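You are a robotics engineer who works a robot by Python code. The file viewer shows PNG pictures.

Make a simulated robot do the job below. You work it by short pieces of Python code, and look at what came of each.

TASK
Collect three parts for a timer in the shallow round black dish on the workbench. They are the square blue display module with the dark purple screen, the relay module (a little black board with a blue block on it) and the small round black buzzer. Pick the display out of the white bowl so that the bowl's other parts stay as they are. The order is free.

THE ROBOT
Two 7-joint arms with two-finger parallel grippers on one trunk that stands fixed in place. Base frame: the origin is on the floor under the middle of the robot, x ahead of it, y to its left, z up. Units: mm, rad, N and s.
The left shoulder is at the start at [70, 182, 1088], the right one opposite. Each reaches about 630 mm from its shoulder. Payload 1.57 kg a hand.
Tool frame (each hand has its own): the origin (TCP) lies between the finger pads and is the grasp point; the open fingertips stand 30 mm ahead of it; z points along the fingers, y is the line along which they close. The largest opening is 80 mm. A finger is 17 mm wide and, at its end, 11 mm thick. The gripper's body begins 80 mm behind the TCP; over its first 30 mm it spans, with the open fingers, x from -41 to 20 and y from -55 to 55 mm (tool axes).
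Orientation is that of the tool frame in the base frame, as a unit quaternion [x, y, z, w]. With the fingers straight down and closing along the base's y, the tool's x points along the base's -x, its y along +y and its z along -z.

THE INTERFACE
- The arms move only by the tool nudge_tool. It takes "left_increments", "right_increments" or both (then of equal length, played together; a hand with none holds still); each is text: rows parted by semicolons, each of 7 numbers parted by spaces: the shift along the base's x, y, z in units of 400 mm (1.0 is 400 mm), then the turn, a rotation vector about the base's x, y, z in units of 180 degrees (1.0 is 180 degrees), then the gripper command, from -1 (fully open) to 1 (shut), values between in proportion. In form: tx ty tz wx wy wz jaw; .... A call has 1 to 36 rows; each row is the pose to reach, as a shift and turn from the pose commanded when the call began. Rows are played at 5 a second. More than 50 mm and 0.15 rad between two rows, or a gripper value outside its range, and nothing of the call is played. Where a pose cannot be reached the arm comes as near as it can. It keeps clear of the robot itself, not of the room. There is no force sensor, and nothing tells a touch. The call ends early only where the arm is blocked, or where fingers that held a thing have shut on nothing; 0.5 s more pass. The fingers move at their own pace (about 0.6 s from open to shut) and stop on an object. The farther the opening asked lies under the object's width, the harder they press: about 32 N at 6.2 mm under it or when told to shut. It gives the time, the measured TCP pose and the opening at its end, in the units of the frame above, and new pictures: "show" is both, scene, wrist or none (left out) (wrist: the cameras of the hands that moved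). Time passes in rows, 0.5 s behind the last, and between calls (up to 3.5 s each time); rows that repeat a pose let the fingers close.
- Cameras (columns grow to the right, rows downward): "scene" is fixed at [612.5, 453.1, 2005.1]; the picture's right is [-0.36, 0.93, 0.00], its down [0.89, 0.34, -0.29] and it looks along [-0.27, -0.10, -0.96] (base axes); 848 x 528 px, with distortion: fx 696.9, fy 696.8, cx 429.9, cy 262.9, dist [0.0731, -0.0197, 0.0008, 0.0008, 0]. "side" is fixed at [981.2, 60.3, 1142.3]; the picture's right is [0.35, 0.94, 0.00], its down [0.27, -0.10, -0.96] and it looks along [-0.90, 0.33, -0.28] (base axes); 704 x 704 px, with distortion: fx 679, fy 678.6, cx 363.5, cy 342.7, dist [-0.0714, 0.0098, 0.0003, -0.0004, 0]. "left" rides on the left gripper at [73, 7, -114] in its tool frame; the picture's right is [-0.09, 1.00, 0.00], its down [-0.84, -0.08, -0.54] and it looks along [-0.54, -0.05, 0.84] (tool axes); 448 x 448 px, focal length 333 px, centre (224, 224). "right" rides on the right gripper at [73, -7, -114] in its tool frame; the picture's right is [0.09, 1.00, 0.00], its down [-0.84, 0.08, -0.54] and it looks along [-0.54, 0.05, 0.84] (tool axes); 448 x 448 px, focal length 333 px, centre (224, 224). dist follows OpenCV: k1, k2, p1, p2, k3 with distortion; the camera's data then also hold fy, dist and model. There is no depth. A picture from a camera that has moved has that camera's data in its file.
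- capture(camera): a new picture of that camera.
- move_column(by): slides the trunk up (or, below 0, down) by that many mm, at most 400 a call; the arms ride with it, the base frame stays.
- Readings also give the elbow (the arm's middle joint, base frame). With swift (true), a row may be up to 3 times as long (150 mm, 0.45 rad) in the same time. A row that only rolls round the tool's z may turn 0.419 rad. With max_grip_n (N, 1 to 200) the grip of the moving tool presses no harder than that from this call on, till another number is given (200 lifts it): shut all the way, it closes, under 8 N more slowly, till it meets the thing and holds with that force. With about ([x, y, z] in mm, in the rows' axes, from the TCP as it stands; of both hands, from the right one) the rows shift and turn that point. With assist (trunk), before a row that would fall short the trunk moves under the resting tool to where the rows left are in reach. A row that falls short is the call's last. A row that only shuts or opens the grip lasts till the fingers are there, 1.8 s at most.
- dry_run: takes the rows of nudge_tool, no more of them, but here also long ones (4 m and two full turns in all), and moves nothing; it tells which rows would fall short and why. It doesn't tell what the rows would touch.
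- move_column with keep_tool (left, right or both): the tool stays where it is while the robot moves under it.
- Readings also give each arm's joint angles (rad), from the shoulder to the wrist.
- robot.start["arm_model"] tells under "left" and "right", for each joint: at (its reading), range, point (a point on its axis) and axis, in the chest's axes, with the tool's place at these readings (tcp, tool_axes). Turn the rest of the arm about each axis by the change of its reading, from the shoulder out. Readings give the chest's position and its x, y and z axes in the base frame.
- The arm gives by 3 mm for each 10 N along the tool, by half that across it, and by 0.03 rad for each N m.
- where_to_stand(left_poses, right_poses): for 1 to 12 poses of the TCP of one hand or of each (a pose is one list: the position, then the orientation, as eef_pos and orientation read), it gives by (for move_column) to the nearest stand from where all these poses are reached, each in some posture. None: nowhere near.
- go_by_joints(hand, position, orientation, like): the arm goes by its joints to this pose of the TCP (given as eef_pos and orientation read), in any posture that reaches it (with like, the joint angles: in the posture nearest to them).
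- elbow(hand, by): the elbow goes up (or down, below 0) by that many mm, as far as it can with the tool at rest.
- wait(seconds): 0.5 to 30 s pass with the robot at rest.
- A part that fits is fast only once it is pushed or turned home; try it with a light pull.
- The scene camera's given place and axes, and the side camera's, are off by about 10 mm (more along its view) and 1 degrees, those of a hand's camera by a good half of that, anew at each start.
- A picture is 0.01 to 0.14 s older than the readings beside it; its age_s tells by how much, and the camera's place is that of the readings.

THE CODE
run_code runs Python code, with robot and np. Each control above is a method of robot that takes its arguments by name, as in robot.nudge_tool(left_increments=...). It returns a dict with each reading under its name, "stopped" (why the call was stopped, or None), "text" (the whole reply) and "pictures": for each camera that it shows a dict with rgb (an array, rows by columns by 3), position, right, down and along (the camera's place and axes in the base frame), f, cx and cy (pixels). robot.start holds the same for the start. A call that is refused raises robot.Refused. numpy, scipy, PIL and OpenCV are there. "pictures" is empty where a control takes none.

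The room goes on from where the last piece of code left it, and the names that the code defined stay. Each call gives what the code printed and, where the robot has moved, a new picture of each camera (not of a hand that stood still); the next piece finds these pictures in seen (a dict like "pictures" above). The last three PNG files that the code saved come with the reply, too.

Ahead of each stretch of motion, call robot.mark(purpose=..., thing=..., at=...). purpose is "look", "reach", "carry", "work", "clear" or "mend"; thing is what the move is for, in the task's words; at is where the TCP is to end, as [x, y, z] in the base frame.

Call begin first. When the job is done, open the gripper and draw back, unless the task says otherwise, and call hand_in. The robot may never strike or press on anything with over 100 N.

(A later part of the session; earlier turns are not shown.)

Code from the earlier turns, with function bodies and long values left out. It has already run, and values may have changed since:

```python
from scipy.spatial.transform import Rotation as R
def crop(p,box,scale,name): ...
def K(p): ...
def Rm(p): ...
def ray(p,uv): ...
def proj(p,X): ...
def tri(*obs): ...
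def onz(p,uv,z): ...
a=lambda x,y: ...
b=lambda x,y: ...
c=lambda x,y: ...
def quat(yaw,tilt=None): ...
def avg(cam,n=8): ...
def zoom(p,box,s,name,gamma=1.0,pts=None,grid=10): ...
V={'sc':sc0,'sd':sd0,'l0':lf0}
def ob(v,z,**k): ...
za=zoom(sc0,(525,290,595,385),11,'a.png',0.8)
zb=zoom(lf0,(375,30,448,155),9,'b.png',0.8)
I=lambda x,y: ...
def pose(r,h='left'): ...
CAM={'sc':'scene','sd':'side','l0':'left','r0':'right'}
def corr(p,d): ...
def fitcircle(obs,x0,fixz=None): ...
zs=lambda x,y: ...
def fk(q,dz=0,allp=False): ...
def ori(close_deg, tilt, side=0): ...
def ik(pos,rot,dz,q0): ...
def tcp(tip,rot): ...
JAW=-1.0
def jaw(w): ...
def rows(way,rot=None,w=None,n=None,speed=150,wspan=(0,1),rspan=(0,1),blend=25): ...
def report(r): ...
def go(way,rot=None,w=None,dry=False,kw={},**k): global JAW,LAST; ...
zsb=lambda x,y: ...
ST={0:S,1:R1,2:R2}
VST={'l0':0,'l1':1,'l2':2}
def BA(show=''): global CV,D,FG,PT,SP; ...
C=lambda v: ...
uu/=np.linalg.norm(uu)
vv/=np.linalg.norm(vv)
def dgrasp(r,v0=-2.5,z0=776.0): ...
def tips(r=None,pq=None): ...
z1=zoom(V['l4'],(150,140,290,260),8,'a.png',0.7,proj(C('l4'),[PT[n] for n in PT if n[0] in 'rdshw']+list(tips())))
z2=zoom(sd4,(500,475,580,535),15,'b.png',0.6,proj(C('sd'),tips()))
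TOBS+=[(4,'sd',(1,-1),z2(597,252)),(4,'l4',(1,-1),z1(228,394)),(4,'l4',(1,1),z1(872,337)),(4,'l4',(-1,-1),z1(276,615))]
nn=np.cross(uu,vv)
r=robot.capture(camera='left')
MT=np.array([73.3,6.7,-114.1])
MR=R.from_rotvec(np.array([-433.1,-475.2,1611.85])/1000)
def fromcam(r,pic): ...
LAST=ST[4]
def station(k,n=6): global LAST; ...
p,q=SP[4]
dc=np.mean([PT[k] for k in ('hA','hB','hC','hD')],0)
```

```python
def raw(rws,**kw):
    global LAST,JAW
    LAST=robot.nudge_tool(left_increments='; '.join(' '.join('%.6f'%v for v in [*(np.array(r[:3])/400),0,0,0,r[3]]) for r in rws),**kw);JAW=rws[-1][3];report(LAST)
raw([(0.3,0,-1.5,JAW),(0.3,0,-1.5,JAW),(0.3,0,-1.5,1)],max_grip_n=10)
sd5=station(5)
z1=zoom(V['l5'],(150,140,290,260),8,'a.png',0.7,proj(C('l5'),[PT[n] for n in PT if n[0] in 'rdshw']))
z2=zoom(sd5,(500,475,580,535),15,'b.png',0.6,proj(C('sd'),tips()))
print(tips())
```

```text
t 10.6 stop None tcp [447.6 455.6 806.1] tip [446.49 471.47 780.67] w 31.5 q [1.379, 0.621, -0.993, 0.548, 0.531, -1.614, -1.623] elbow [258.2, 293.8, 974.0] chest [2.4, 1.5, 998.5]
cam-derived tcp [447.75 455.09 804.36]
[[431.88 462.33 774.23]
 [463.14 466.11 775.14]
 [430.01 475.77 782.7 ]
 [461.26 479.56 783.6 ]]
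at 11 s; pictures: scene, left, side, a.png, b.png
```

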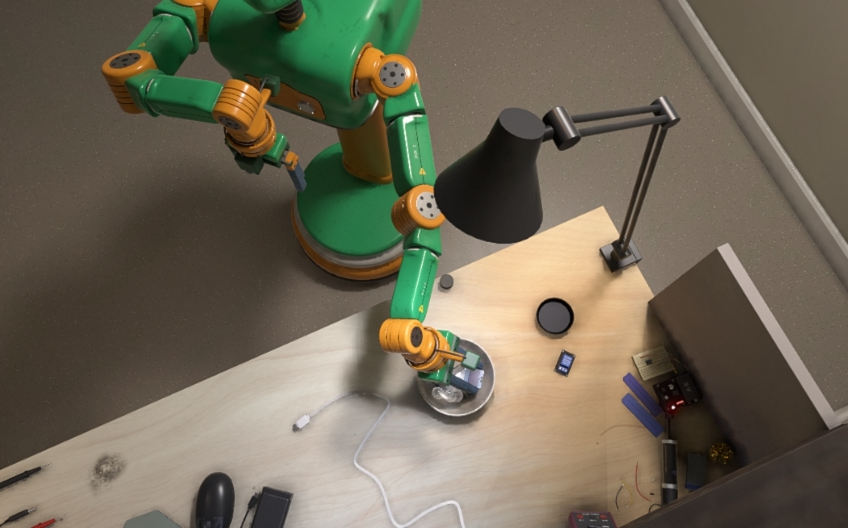

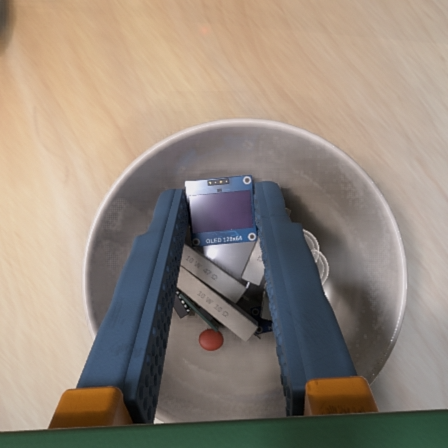

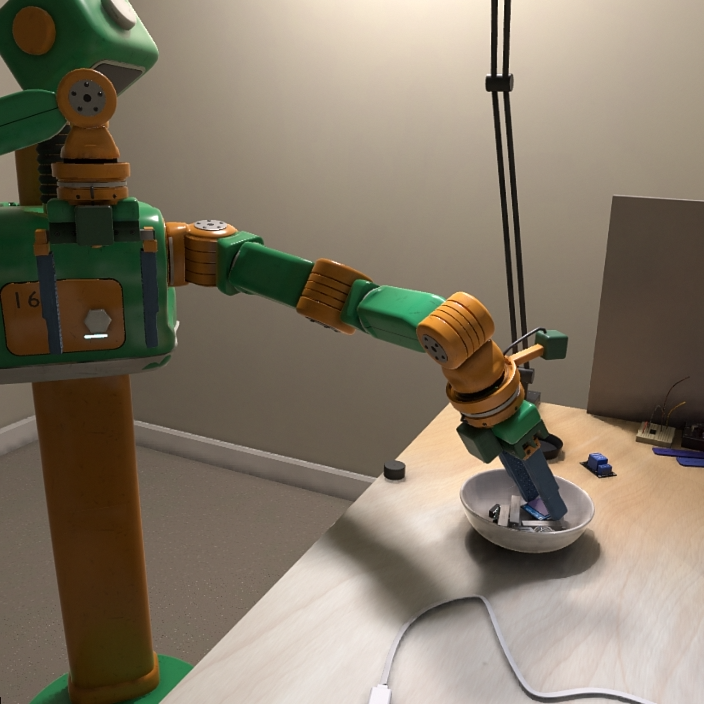

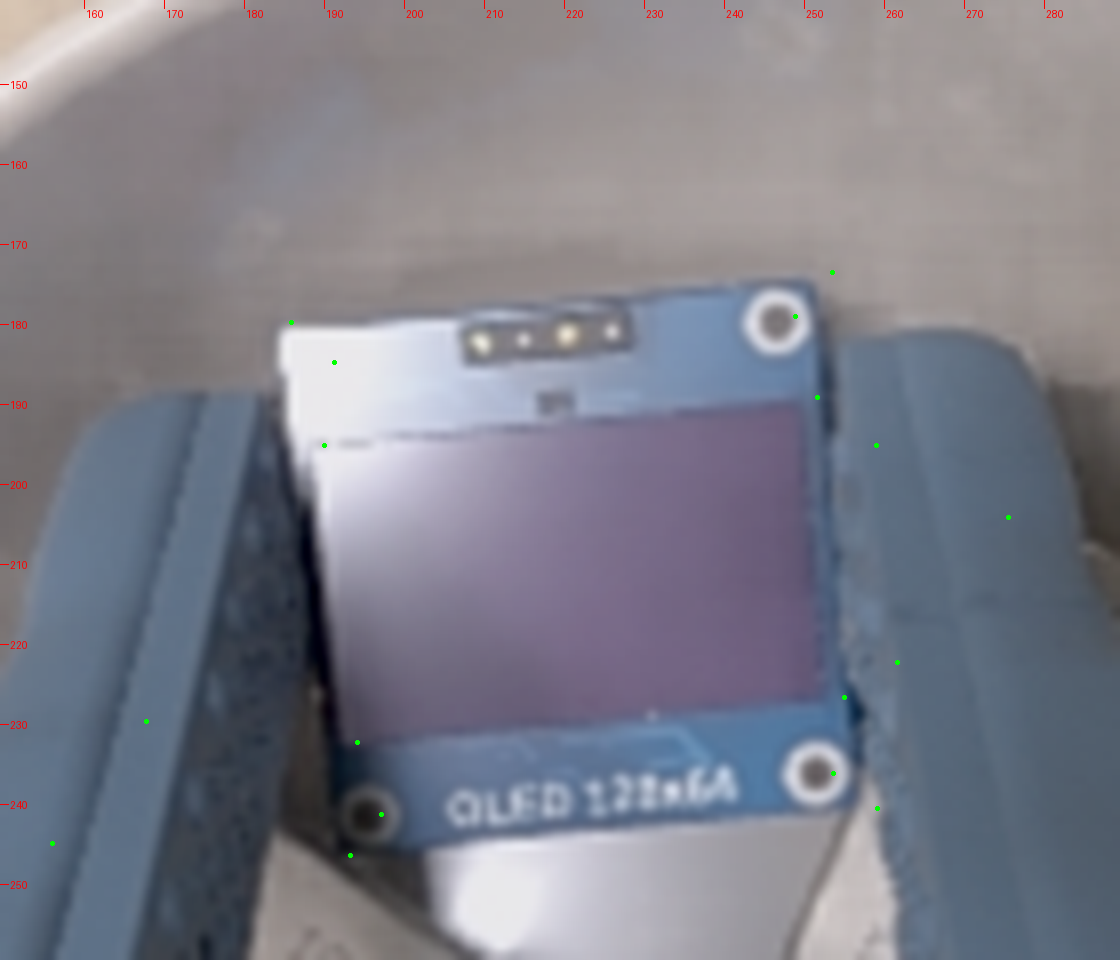

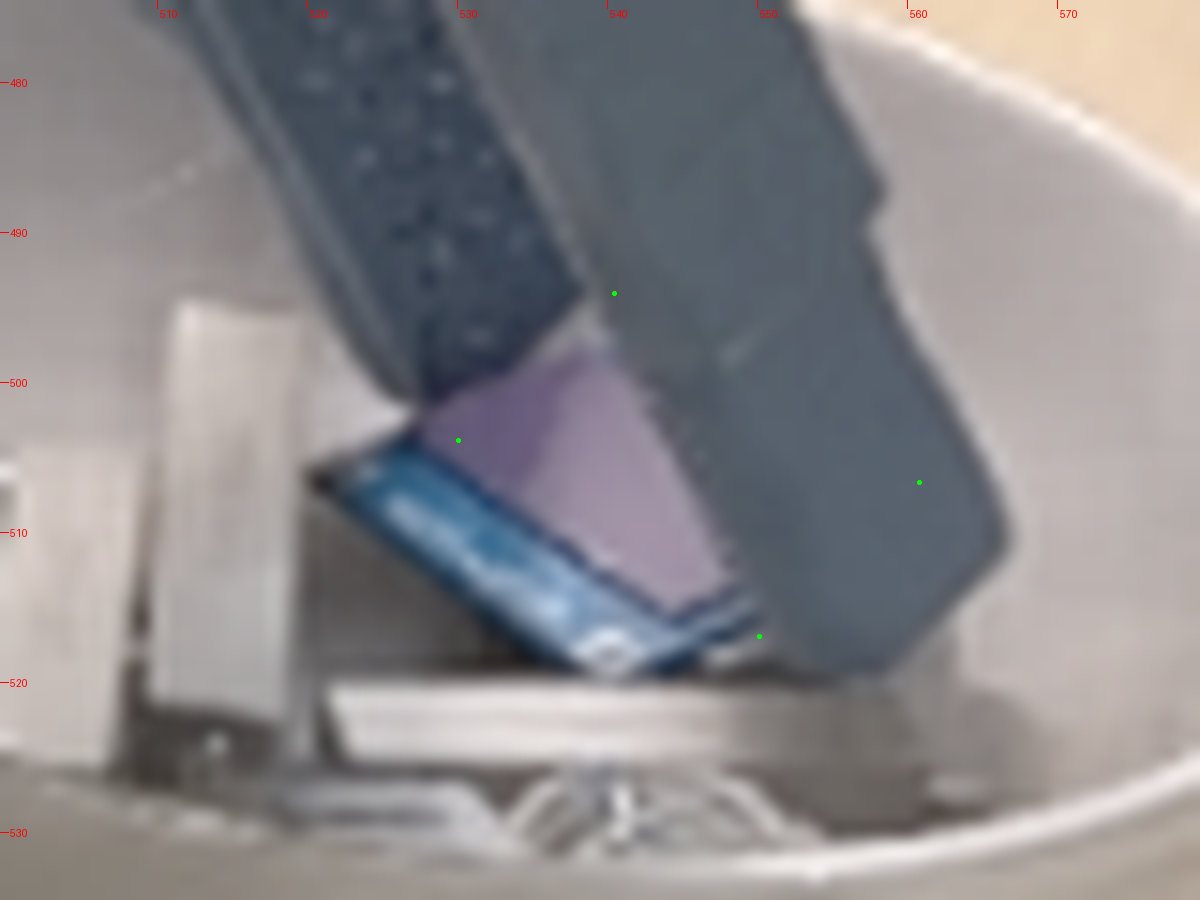

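```python
robot.mark(purpose='carry',thing='display module',at=[292,550,795])
go([pose(LAST)[0]+np.array([0,0,42])],None,None,n=7)
sd6=station(6)
z1=zoom(V['l6'],(150,140,300,340),6,'a.png',0.7)
z2=zoom(sd6,(480,430,590,540),10,'b.png',0.6,proj(C('sd'),tips()))
```

```text
t 12.5 stop None tcp [447.3 455.9 847.3] tip [446.2  471.76 821.86] w 31.3 q [1.487, 0.625, -0.995, 0.553, 0.513, -1.705, -1.682] elbow [259.3, 295.0, 994.4] chest [2.9, 1.2, 999.6]
 err [-0.45  0.81  0.94] None
cam-derived tcp [447.59 455.58 846.85]
at 12 s; pictures: scene, left, side, a.png, b.png
```

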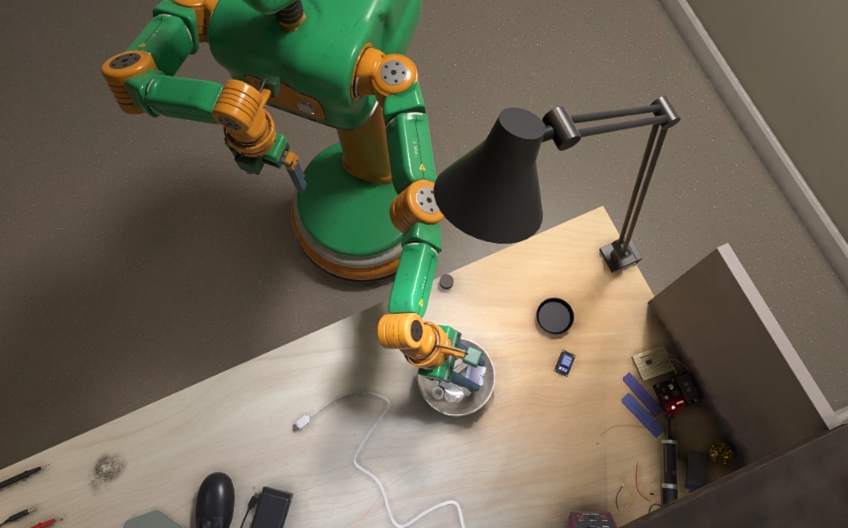

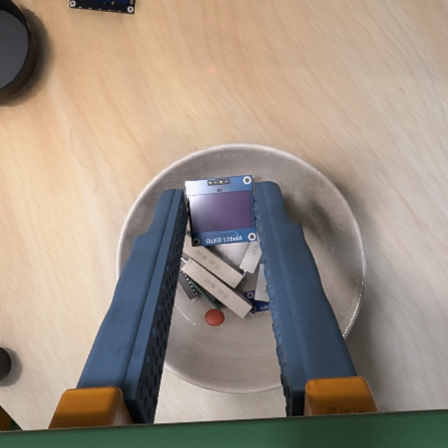

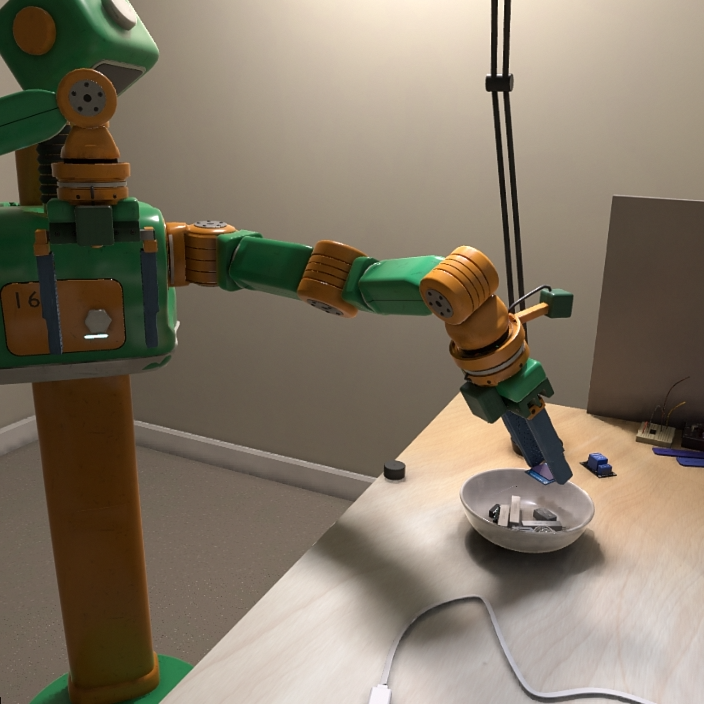

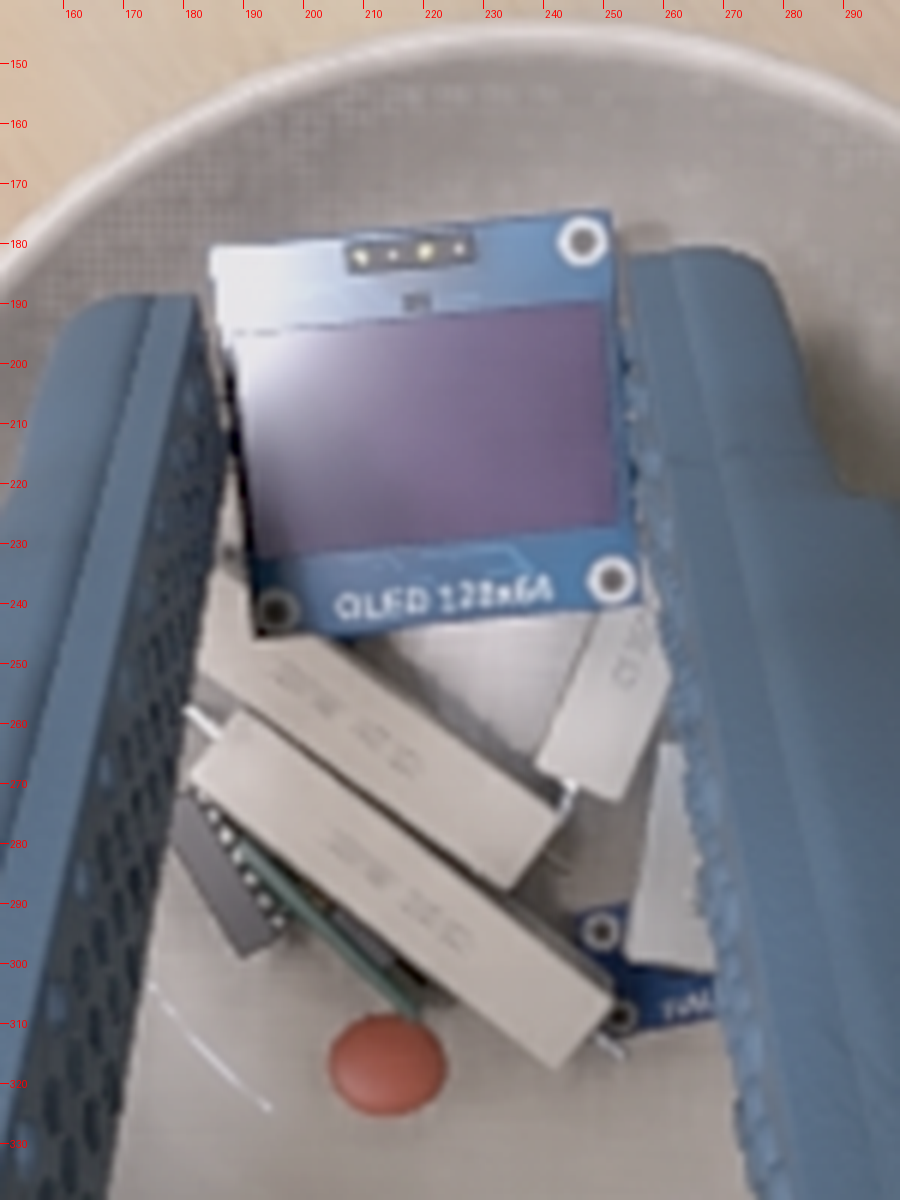

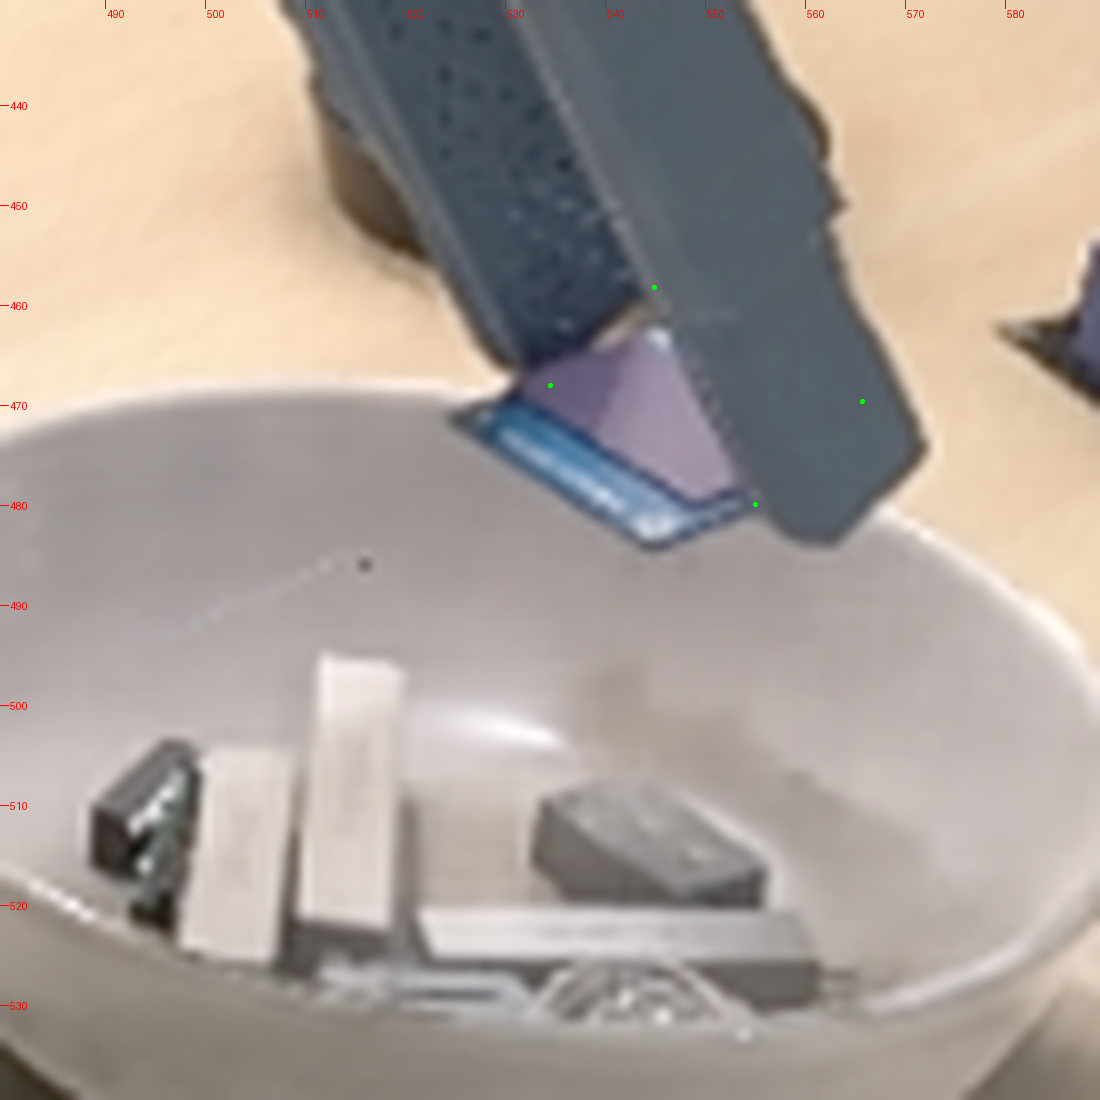

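```python
def edgepts(p,cen,r0,r1,angs,sign=1):
    from scipy.ndimage import map_coordinates,gaussian_filter1d
    g=p['rgb'].astype(float).mean(2);out=[]
    for t in angs:
        rr=np.arange(r0,r1,.1);u=cen[0]+rr*np.cos(t);v=cen[1]+rr*np.sin(t)
        if u.min()<1 or v.min()<1: continue
        d=gaussian_filter1d(map_coordinates(g,[v,u],order=1),5,order=1)*sign;i=d.argmax();out.append((u[i],v[i]))
    return out
rimobs=[('sd',[zs(*p) for p in [(120,198),(330,111),(560,152),(694,265),(470,352),(250,305)]]),('sc',[za(*p) for p in [(128,280),(320,84),(538,295),(340,486)]]),('l0',[zb(*p) for p in [(470,76),(305,653),(103,440),(600,480)]]),('l2',edgepts(V['l2'],(38,71),40,56,np.radians(np.arange(-130,-20,15))))]
print('rim',fitcircle(rimobs,[290,564,774,33]))
print('floor',fitcircle([('sd',[zs(*p) for p in [(175,248),(330,207),(520,240),(625,312)]]),('sc',[za(*p) for p in [(149,290),(315,130),(497,305),(335,464)]]),('l0',[zb(*p) for p in [(410,116),(574,280),(280,596),(480,495)]]),('l2',edgepts(V['l2'],(41,78),33,46,np.radians(np.arange(-130,-20,15)),-1))],[290,564,763,29]))
DISH=fitcircle(rimobs,[290,564,774,33])[0]
hB6=tri((C('l6'),z1(612,580)),(C('sd'),z2(654,524)));print(hB6);p,q=pose(LAST);print(q.inv().apply(hB6[0]-p),SP[4][1].inv().apply(PT['hB']-SP[4][0]))
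dct=SP[4][1].inv().apply(dc-SP[4][0])+np.array([.7,-.4,-1.2]);print(dct)
rP=ori(-3,30,0.3)
gP=np.array([DISH[0],DISH[1]-1,787])-rP.apply(dct);print(gP)
robot.mark(purpose='carry',thing='display module',at=list(gP-[0,0,18]))
go([p+[-45,45,10],gP+[12,-8,30],gP],rP,None,n=12,blend=35)
sd7=station(7)
t=np.linspace(0,2*np.pi,24);ring=lambda c_:np.c_[c_[0]+c_[3]*np.cos(t),c_[1]+c_[3]*np.sin(t),np.full(24,c_[2])]
z1=zoom(V['l7'],(130,120,310,300),6,'a.png',0.6,proj(C('l7'),ring(DISH)))
z2=zoom(sd7,(490,395,590,470),12,'b.png',0.6,proj(C('sd'),tips()))
```

```text
rim (array([291.35, 565.36, 773.24,  34.01]), np.float64(0.99))
floor (array([290.54, 565.3 , 762.7 ,  28.27]), np.float64(0.21))
(array([462.3, 454.9, 817.1]), [0.1, 0.1])
[-18.09  13.62  24.28] [-18.28  14.16  24.67]
[-5.11 -0.01 28.69]
[290.7  554.45 814.4 ]
t 15.7 stop None tcp [292.2 554.3 813.7] tip [293.21 569.4  787.8 ] w 31.3 q [0.881, 1.614, -0.923, 1.491, 1.079, -1.447, -1.695] elbow [85.7, 399.6, 1003.0] chest [2.1, 3.0, 999.0]
 err [ 1.5  -0.15 -0.7 ] [ 0.28 -0.13 -0.13]
cam-derived tcp [289.79 554.07 813.08]
at 16 s; pictures: scene, left, side, a.png, b.png
```

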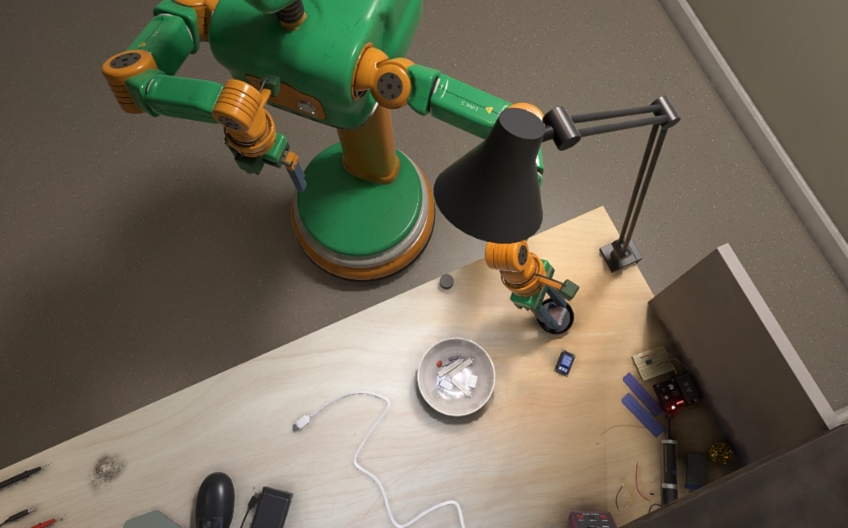

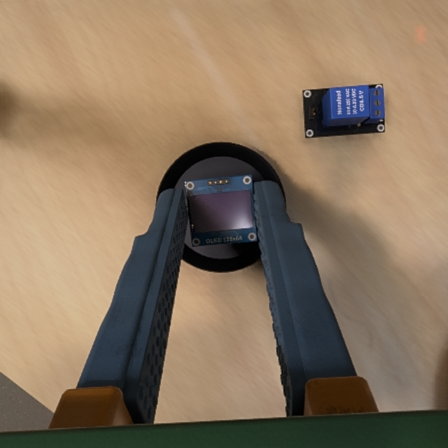

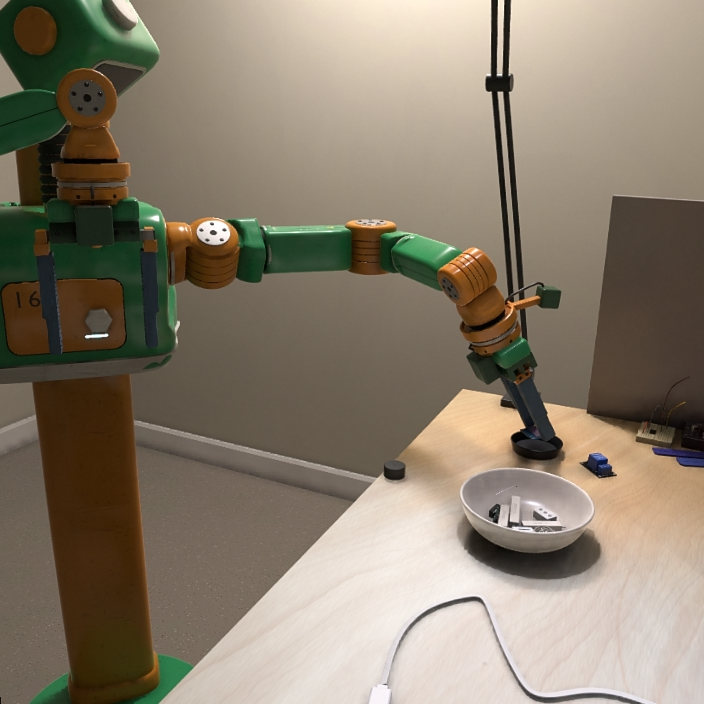

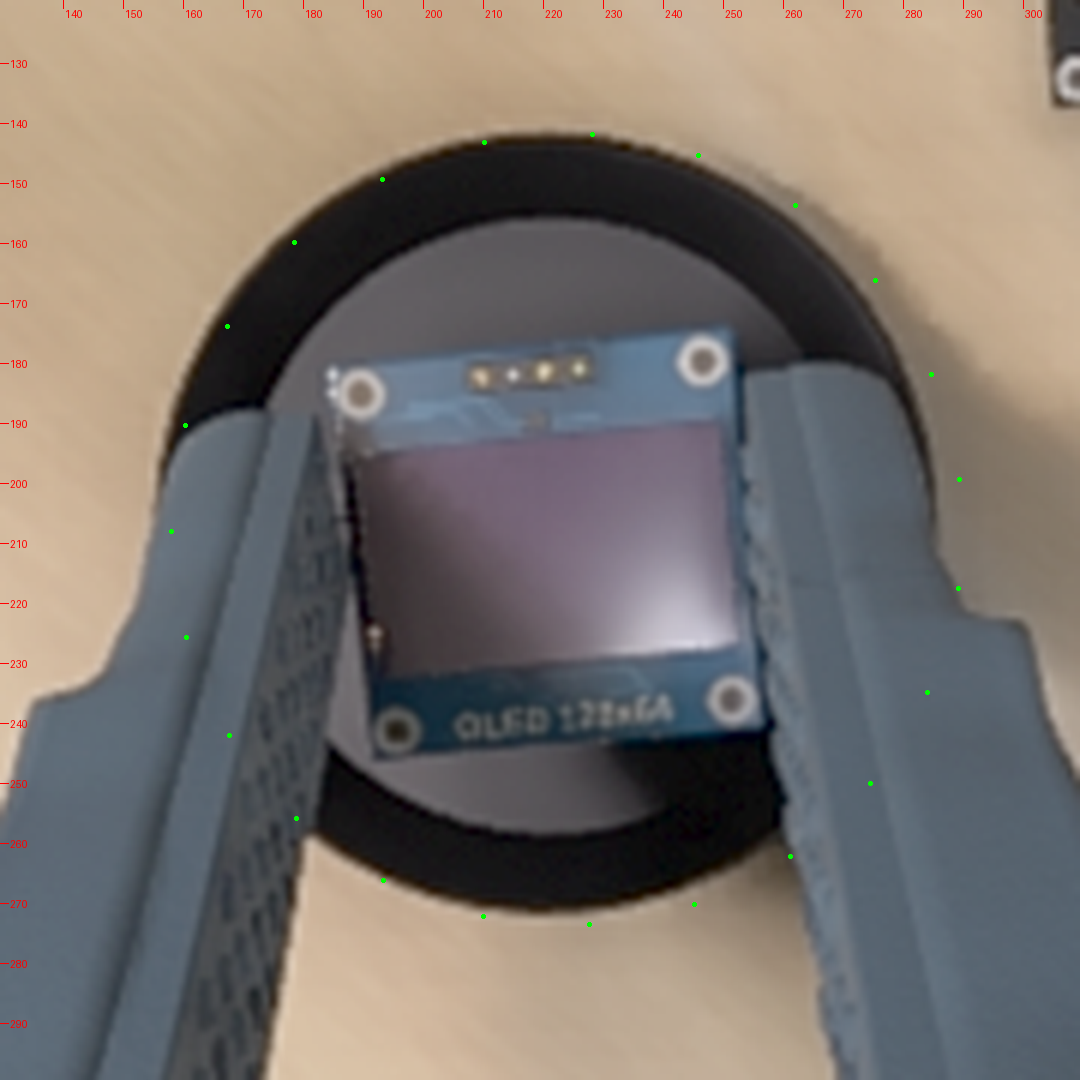

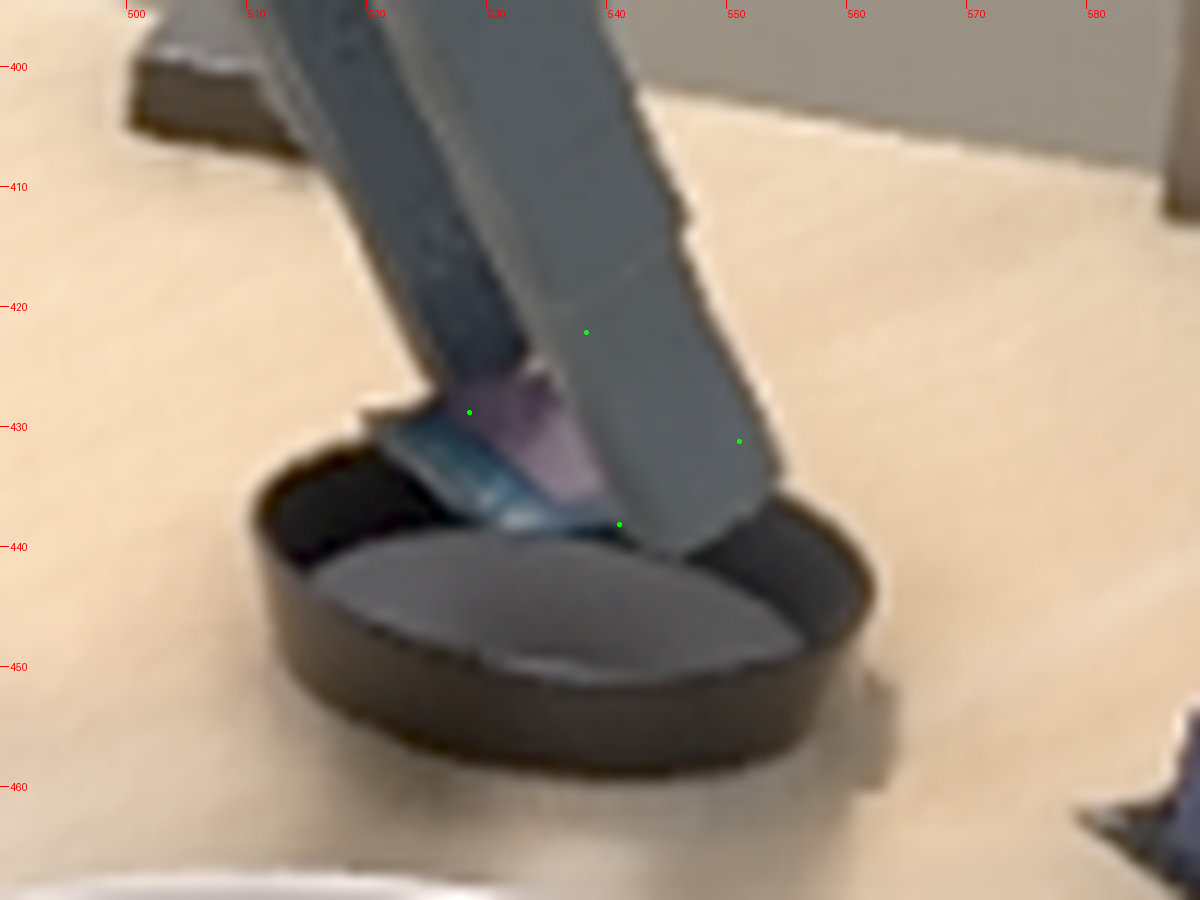

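```python
angs=np.radians(list(range(-160,-15,12))+list(range(65,120,12)))
rim7=edgepts(V['l7'],(220.5,206.5),60,69,angs); fl7=edgepts(V['l7'],(220.5,207),48,56,np.radians(list(range(-150,-40,12))+list(range(78,125,12))),-1)
rimobs=rimobs[:3]+[('l7',rim7)]
flobs=[('sd',[zs(*p) for p in [(175,248),(330,207),(520,240),(625,312)]]),('sc',[za(*p) for p in [(149,290),(315,130),(497,305),(335,464)]]),('l0',[zb(*p) for p in [(410,116),(574,280),(280,596),(480,495)]]),('l7',fl7)]
print(fitcircle(rimobs,[290,564,774,33]),fitcircle(flobs,[290,564,763,28]))
print(fitcircle(rimobs[3:],[290,564,774,33],773.5),fitcircle(flobs[3:],[290,564,763,28],762.7))
print(tips())
print('display',[onz(C('l7'),z1(*u),z) for u,z in [((397,731),784.3),((731,700),783.4),((702,361),785.8),((361,393),786.7)]])
z3=zoom(V['l7'],(295,75,395,145),12,'a.png',0.5,proj(C('l7'),[PT[n] for n in PT if n[0] in 'rbt']))
```

```text
(array([289.75, 566.06, 772.92,  33.69]), np.float64(0.37)) (array([289.71, 566.02, 762.63,  28.04]), np.float64(0.34))
(array([ 289.66,  566.08, 1775.18,   33.57]), np.float64(0.12)) (array([289.52, 566.07, 762.99,  27.99]), np.float64(0.1))
[[274.74 563.11 783.07]
 [306.   561.42 783.21]
 [275.46 576.91 791.14]
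 [306.71 575.22 791.27]]
display [array([276.21, 551.17, 784.3 ]), array([303.34, 550.07, 783.4 ]), array([304.49, 577.25, 785.8 ]), array([277.39, 578.37, 786.7 ])]
at 16 s; pictures: a.png
```

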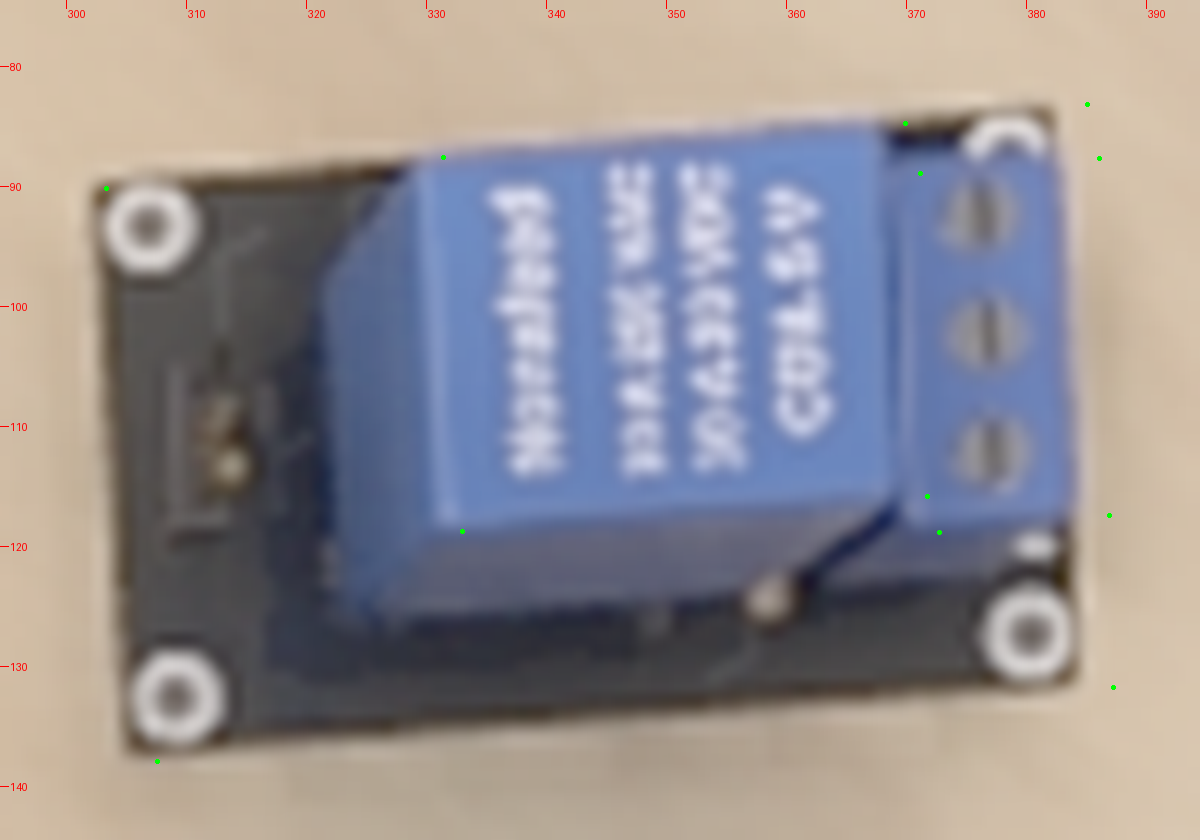

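```python
ob('l7',z3,rA=(126,755),rB=(1079,684),rC=(1054,106),rD=(95,186),bA=(438,525),bB=(897,497),bC=(880,122),bD=(418,156),tA=(905,527),tB=(1077,516),tC=(1060,155))
ST[7]=dict(ST[7])
go([pose(LAST)[0]+np.array([-0.8,0.5,-18.3])],None,None,n=6)
robot.mark(purpose='clear',thing='display module',at=list(pose(LAST)[0]+[0,-5,35]))
raw([(0,0,0,jaw(35))])
sd8=station(8)
z1=zoom(V['l8'],(130,120,310,300),6,'a.png',0.6)
z2=zoom(sd8,(490,395,590,470),12,'b.png',0.6)
```

```text
t 17.2 stop None tcp [291.  555.3 795.5] tip [291.96 570.35 769.57] w 31.3 q [0.843, 1.606, -0.96, 1.482, 1.075, -1.379, -1.658] elbow [86.4, 399.9, 1002.3] chest [2.0, 2.9, 999.0]
 err [2.01 0.73 0.72] None
t 17.8 stop None tcp [291.3 555.7 795.3] tip [292.28 570.75 769.37] w 34.1 q [0.843, 1.604, -0.96, 1.475, 1.073, -1.379, -1.663] elbow [87.8, 400.1, 1003.4] chest [2.1, 2.6, 999.0]
cam-derived tcp [291.65 554.04 796.1 ]
at 18 s; pictures: scene, left, side, a.png, b.png
```

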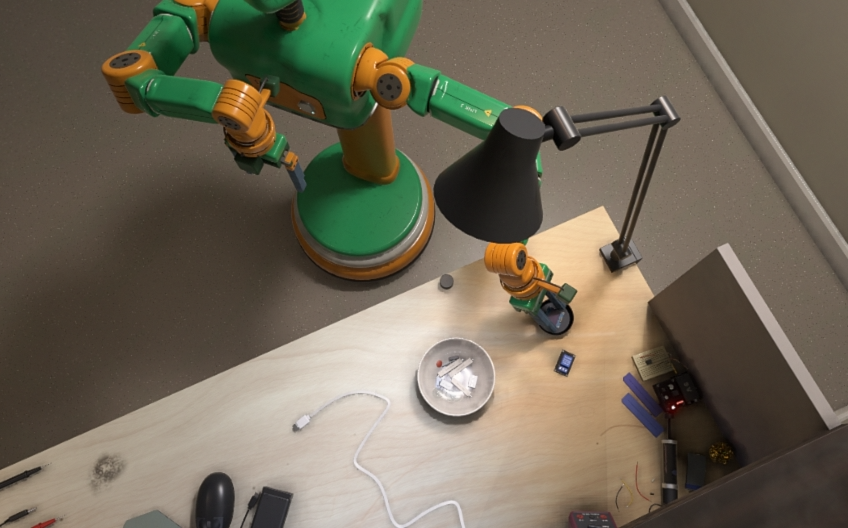

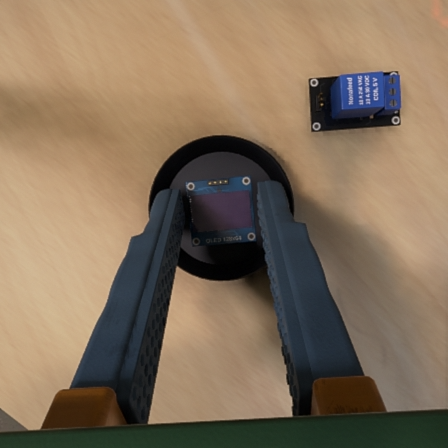

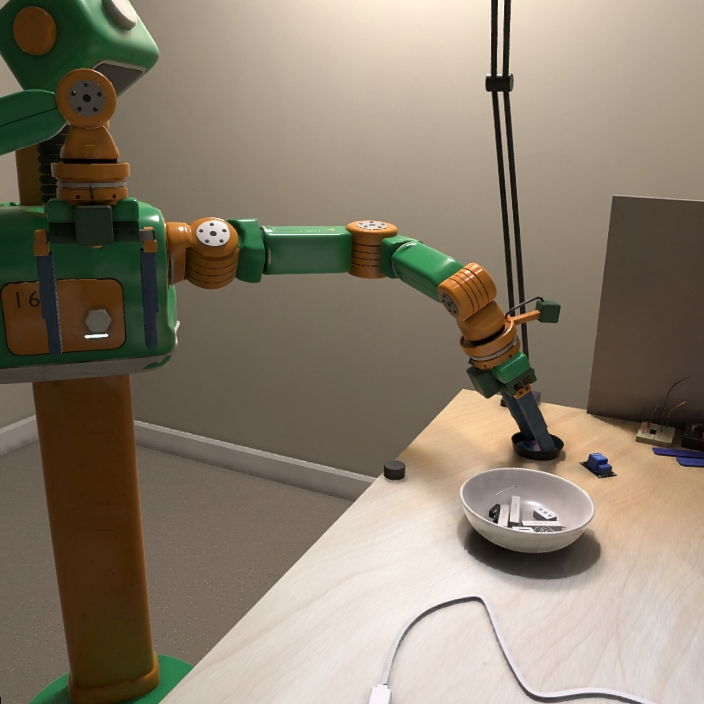

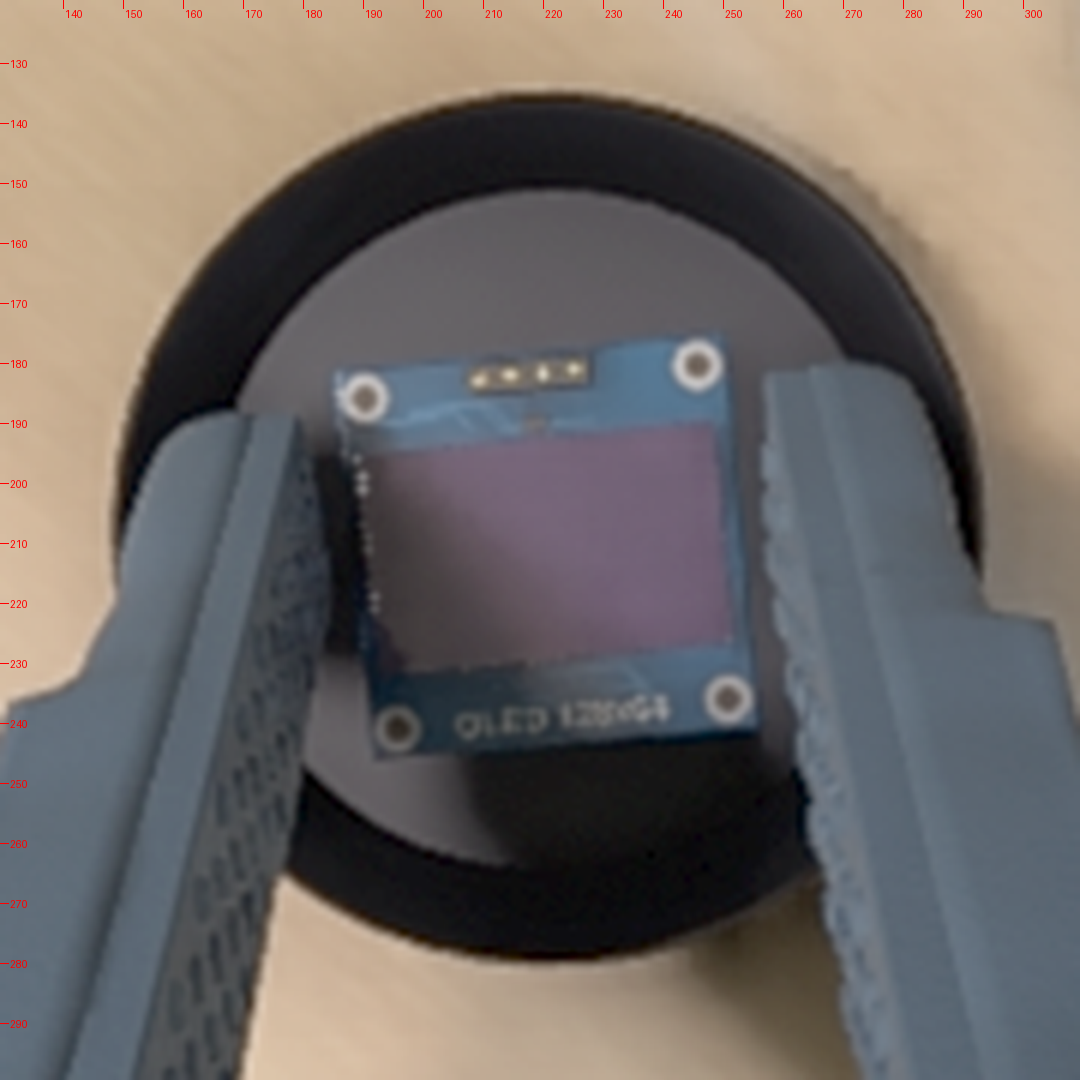

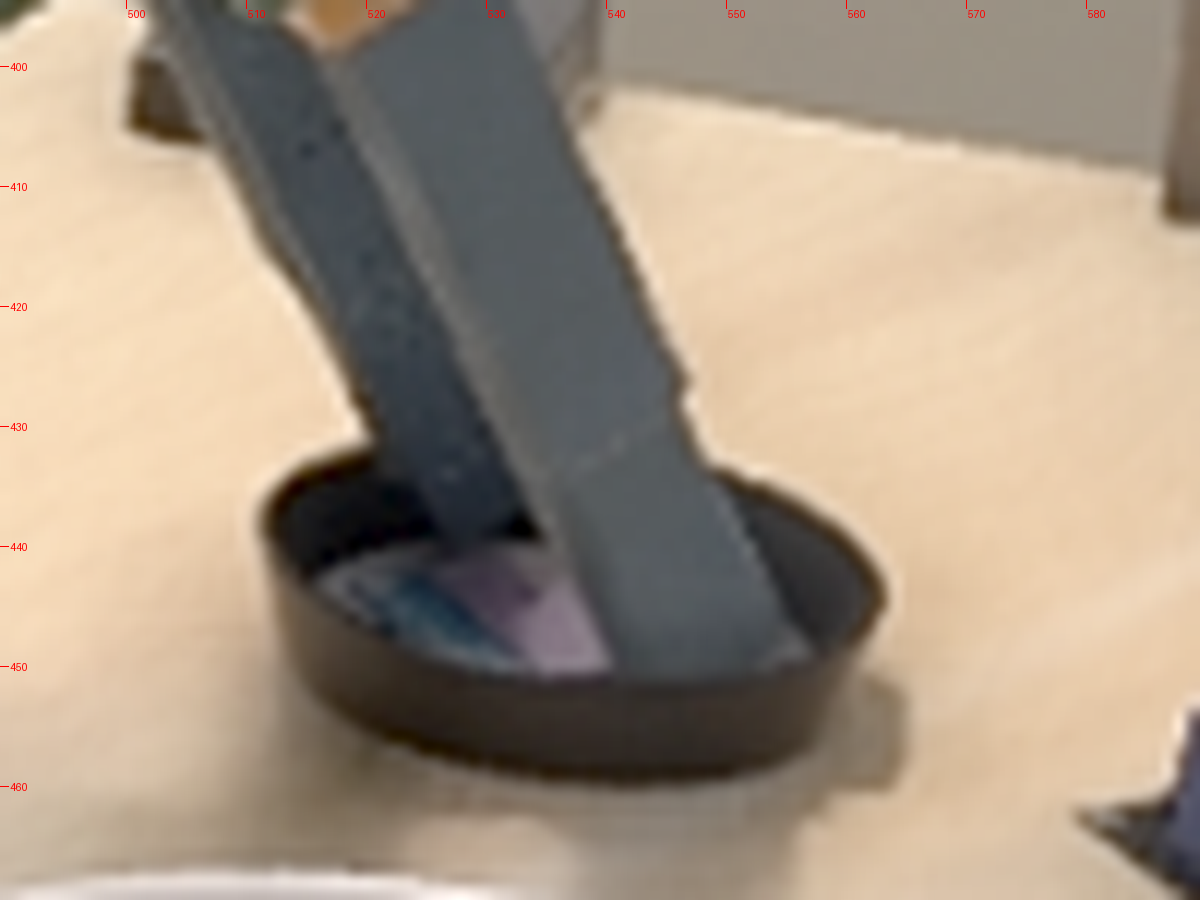

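```python
rim8=edgepts(V['l8'],(220.8,207.4),67,77,angs); fl8=edgepts(V['l8'],(221,207.5),52,62,np.radians(list(range(-145,-40,12))+list(range(98,130,10))),-1)
print(fitcircle([('l8',rim8)],[290,564,774,33],773.5),fitcircle([('l8',fl8)],[290,564,763,28],762.7));print(tips())
print('display',[onz(C('l8'),z1(*u),764.2) for u in [(398,728),(728,698),(697,365),(364,398)]])
print(robot.capture(camera='left')['left_grip_width'])
z3=zoom(V['l8'],(302,62,408,138),11,'a.png',0.5,proj(C('l8'),[PT[n] for n in PT if n[0] in 'rbt']))
```

```text
(array([292.39, 565.38, 774.22,  33.73]), np.float64(0.33)) (array([292.32, 565.31, 763.  ,  28.11]), np.float64(0.11))
[[275.18 563.12 766.08]
 [309.22 561.24 766.2 ]
 [275.91 576.94 774.12]
 [309.96 575.05 774.24]]
display [array([277.71, 551.08, 764.2 ]), array([305.01, 549.97, 764.2 ]), array([306.07, 577.26, 764.2 ]), array([278.7 , 578.36, 764.2 ])]
Traceback (most recent call last):
  File "code31", line 5, in <module>
    print(robot.capture(camera='left')['left_grip_width'])
          ~~~~~~~~~~~~~~~~~~~~~~~~~~~~^^^^^^^^^^^^^^^^^^^
KeyError: 'left_grip_width'
at 18 s; pictures: none, as the robot has not moved
```

```python
z3=zoom(V['l8'],(302,62,408,138),11,'a.png',0.5,proj(C('l8'),[PT[n] for n in PT if n[0] in 'rbt']))
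robot.mark(purpose='clear',thing='display module',at=list(pose(LAST)[0]+[0,0,12]))
go([pose(LAST)[0]+np.array([0,0,12])],None,None,n=4)
sd9=station(9)
z2=zoom(sd9,(490,395,590,470),12,'b.png',0.6)
```

```text
t 18.9 stop None tcp [289.7 555.5 807.3] tip [290.62 570.52 781.35] w 34.4 q [0.862, 1.613, -0.934, 1.484, 1.079, -1.417, -1.684] elbow [86.1, 401.4, 1002.7] chest [2.2, 3.1, 999.0]
 err [-1.95  1.46 -0.8 ] None
cam-derived tcp [291.81 555.73 808.19]
at 19 s; pictures: scene, left, side, a.png, b.png
```

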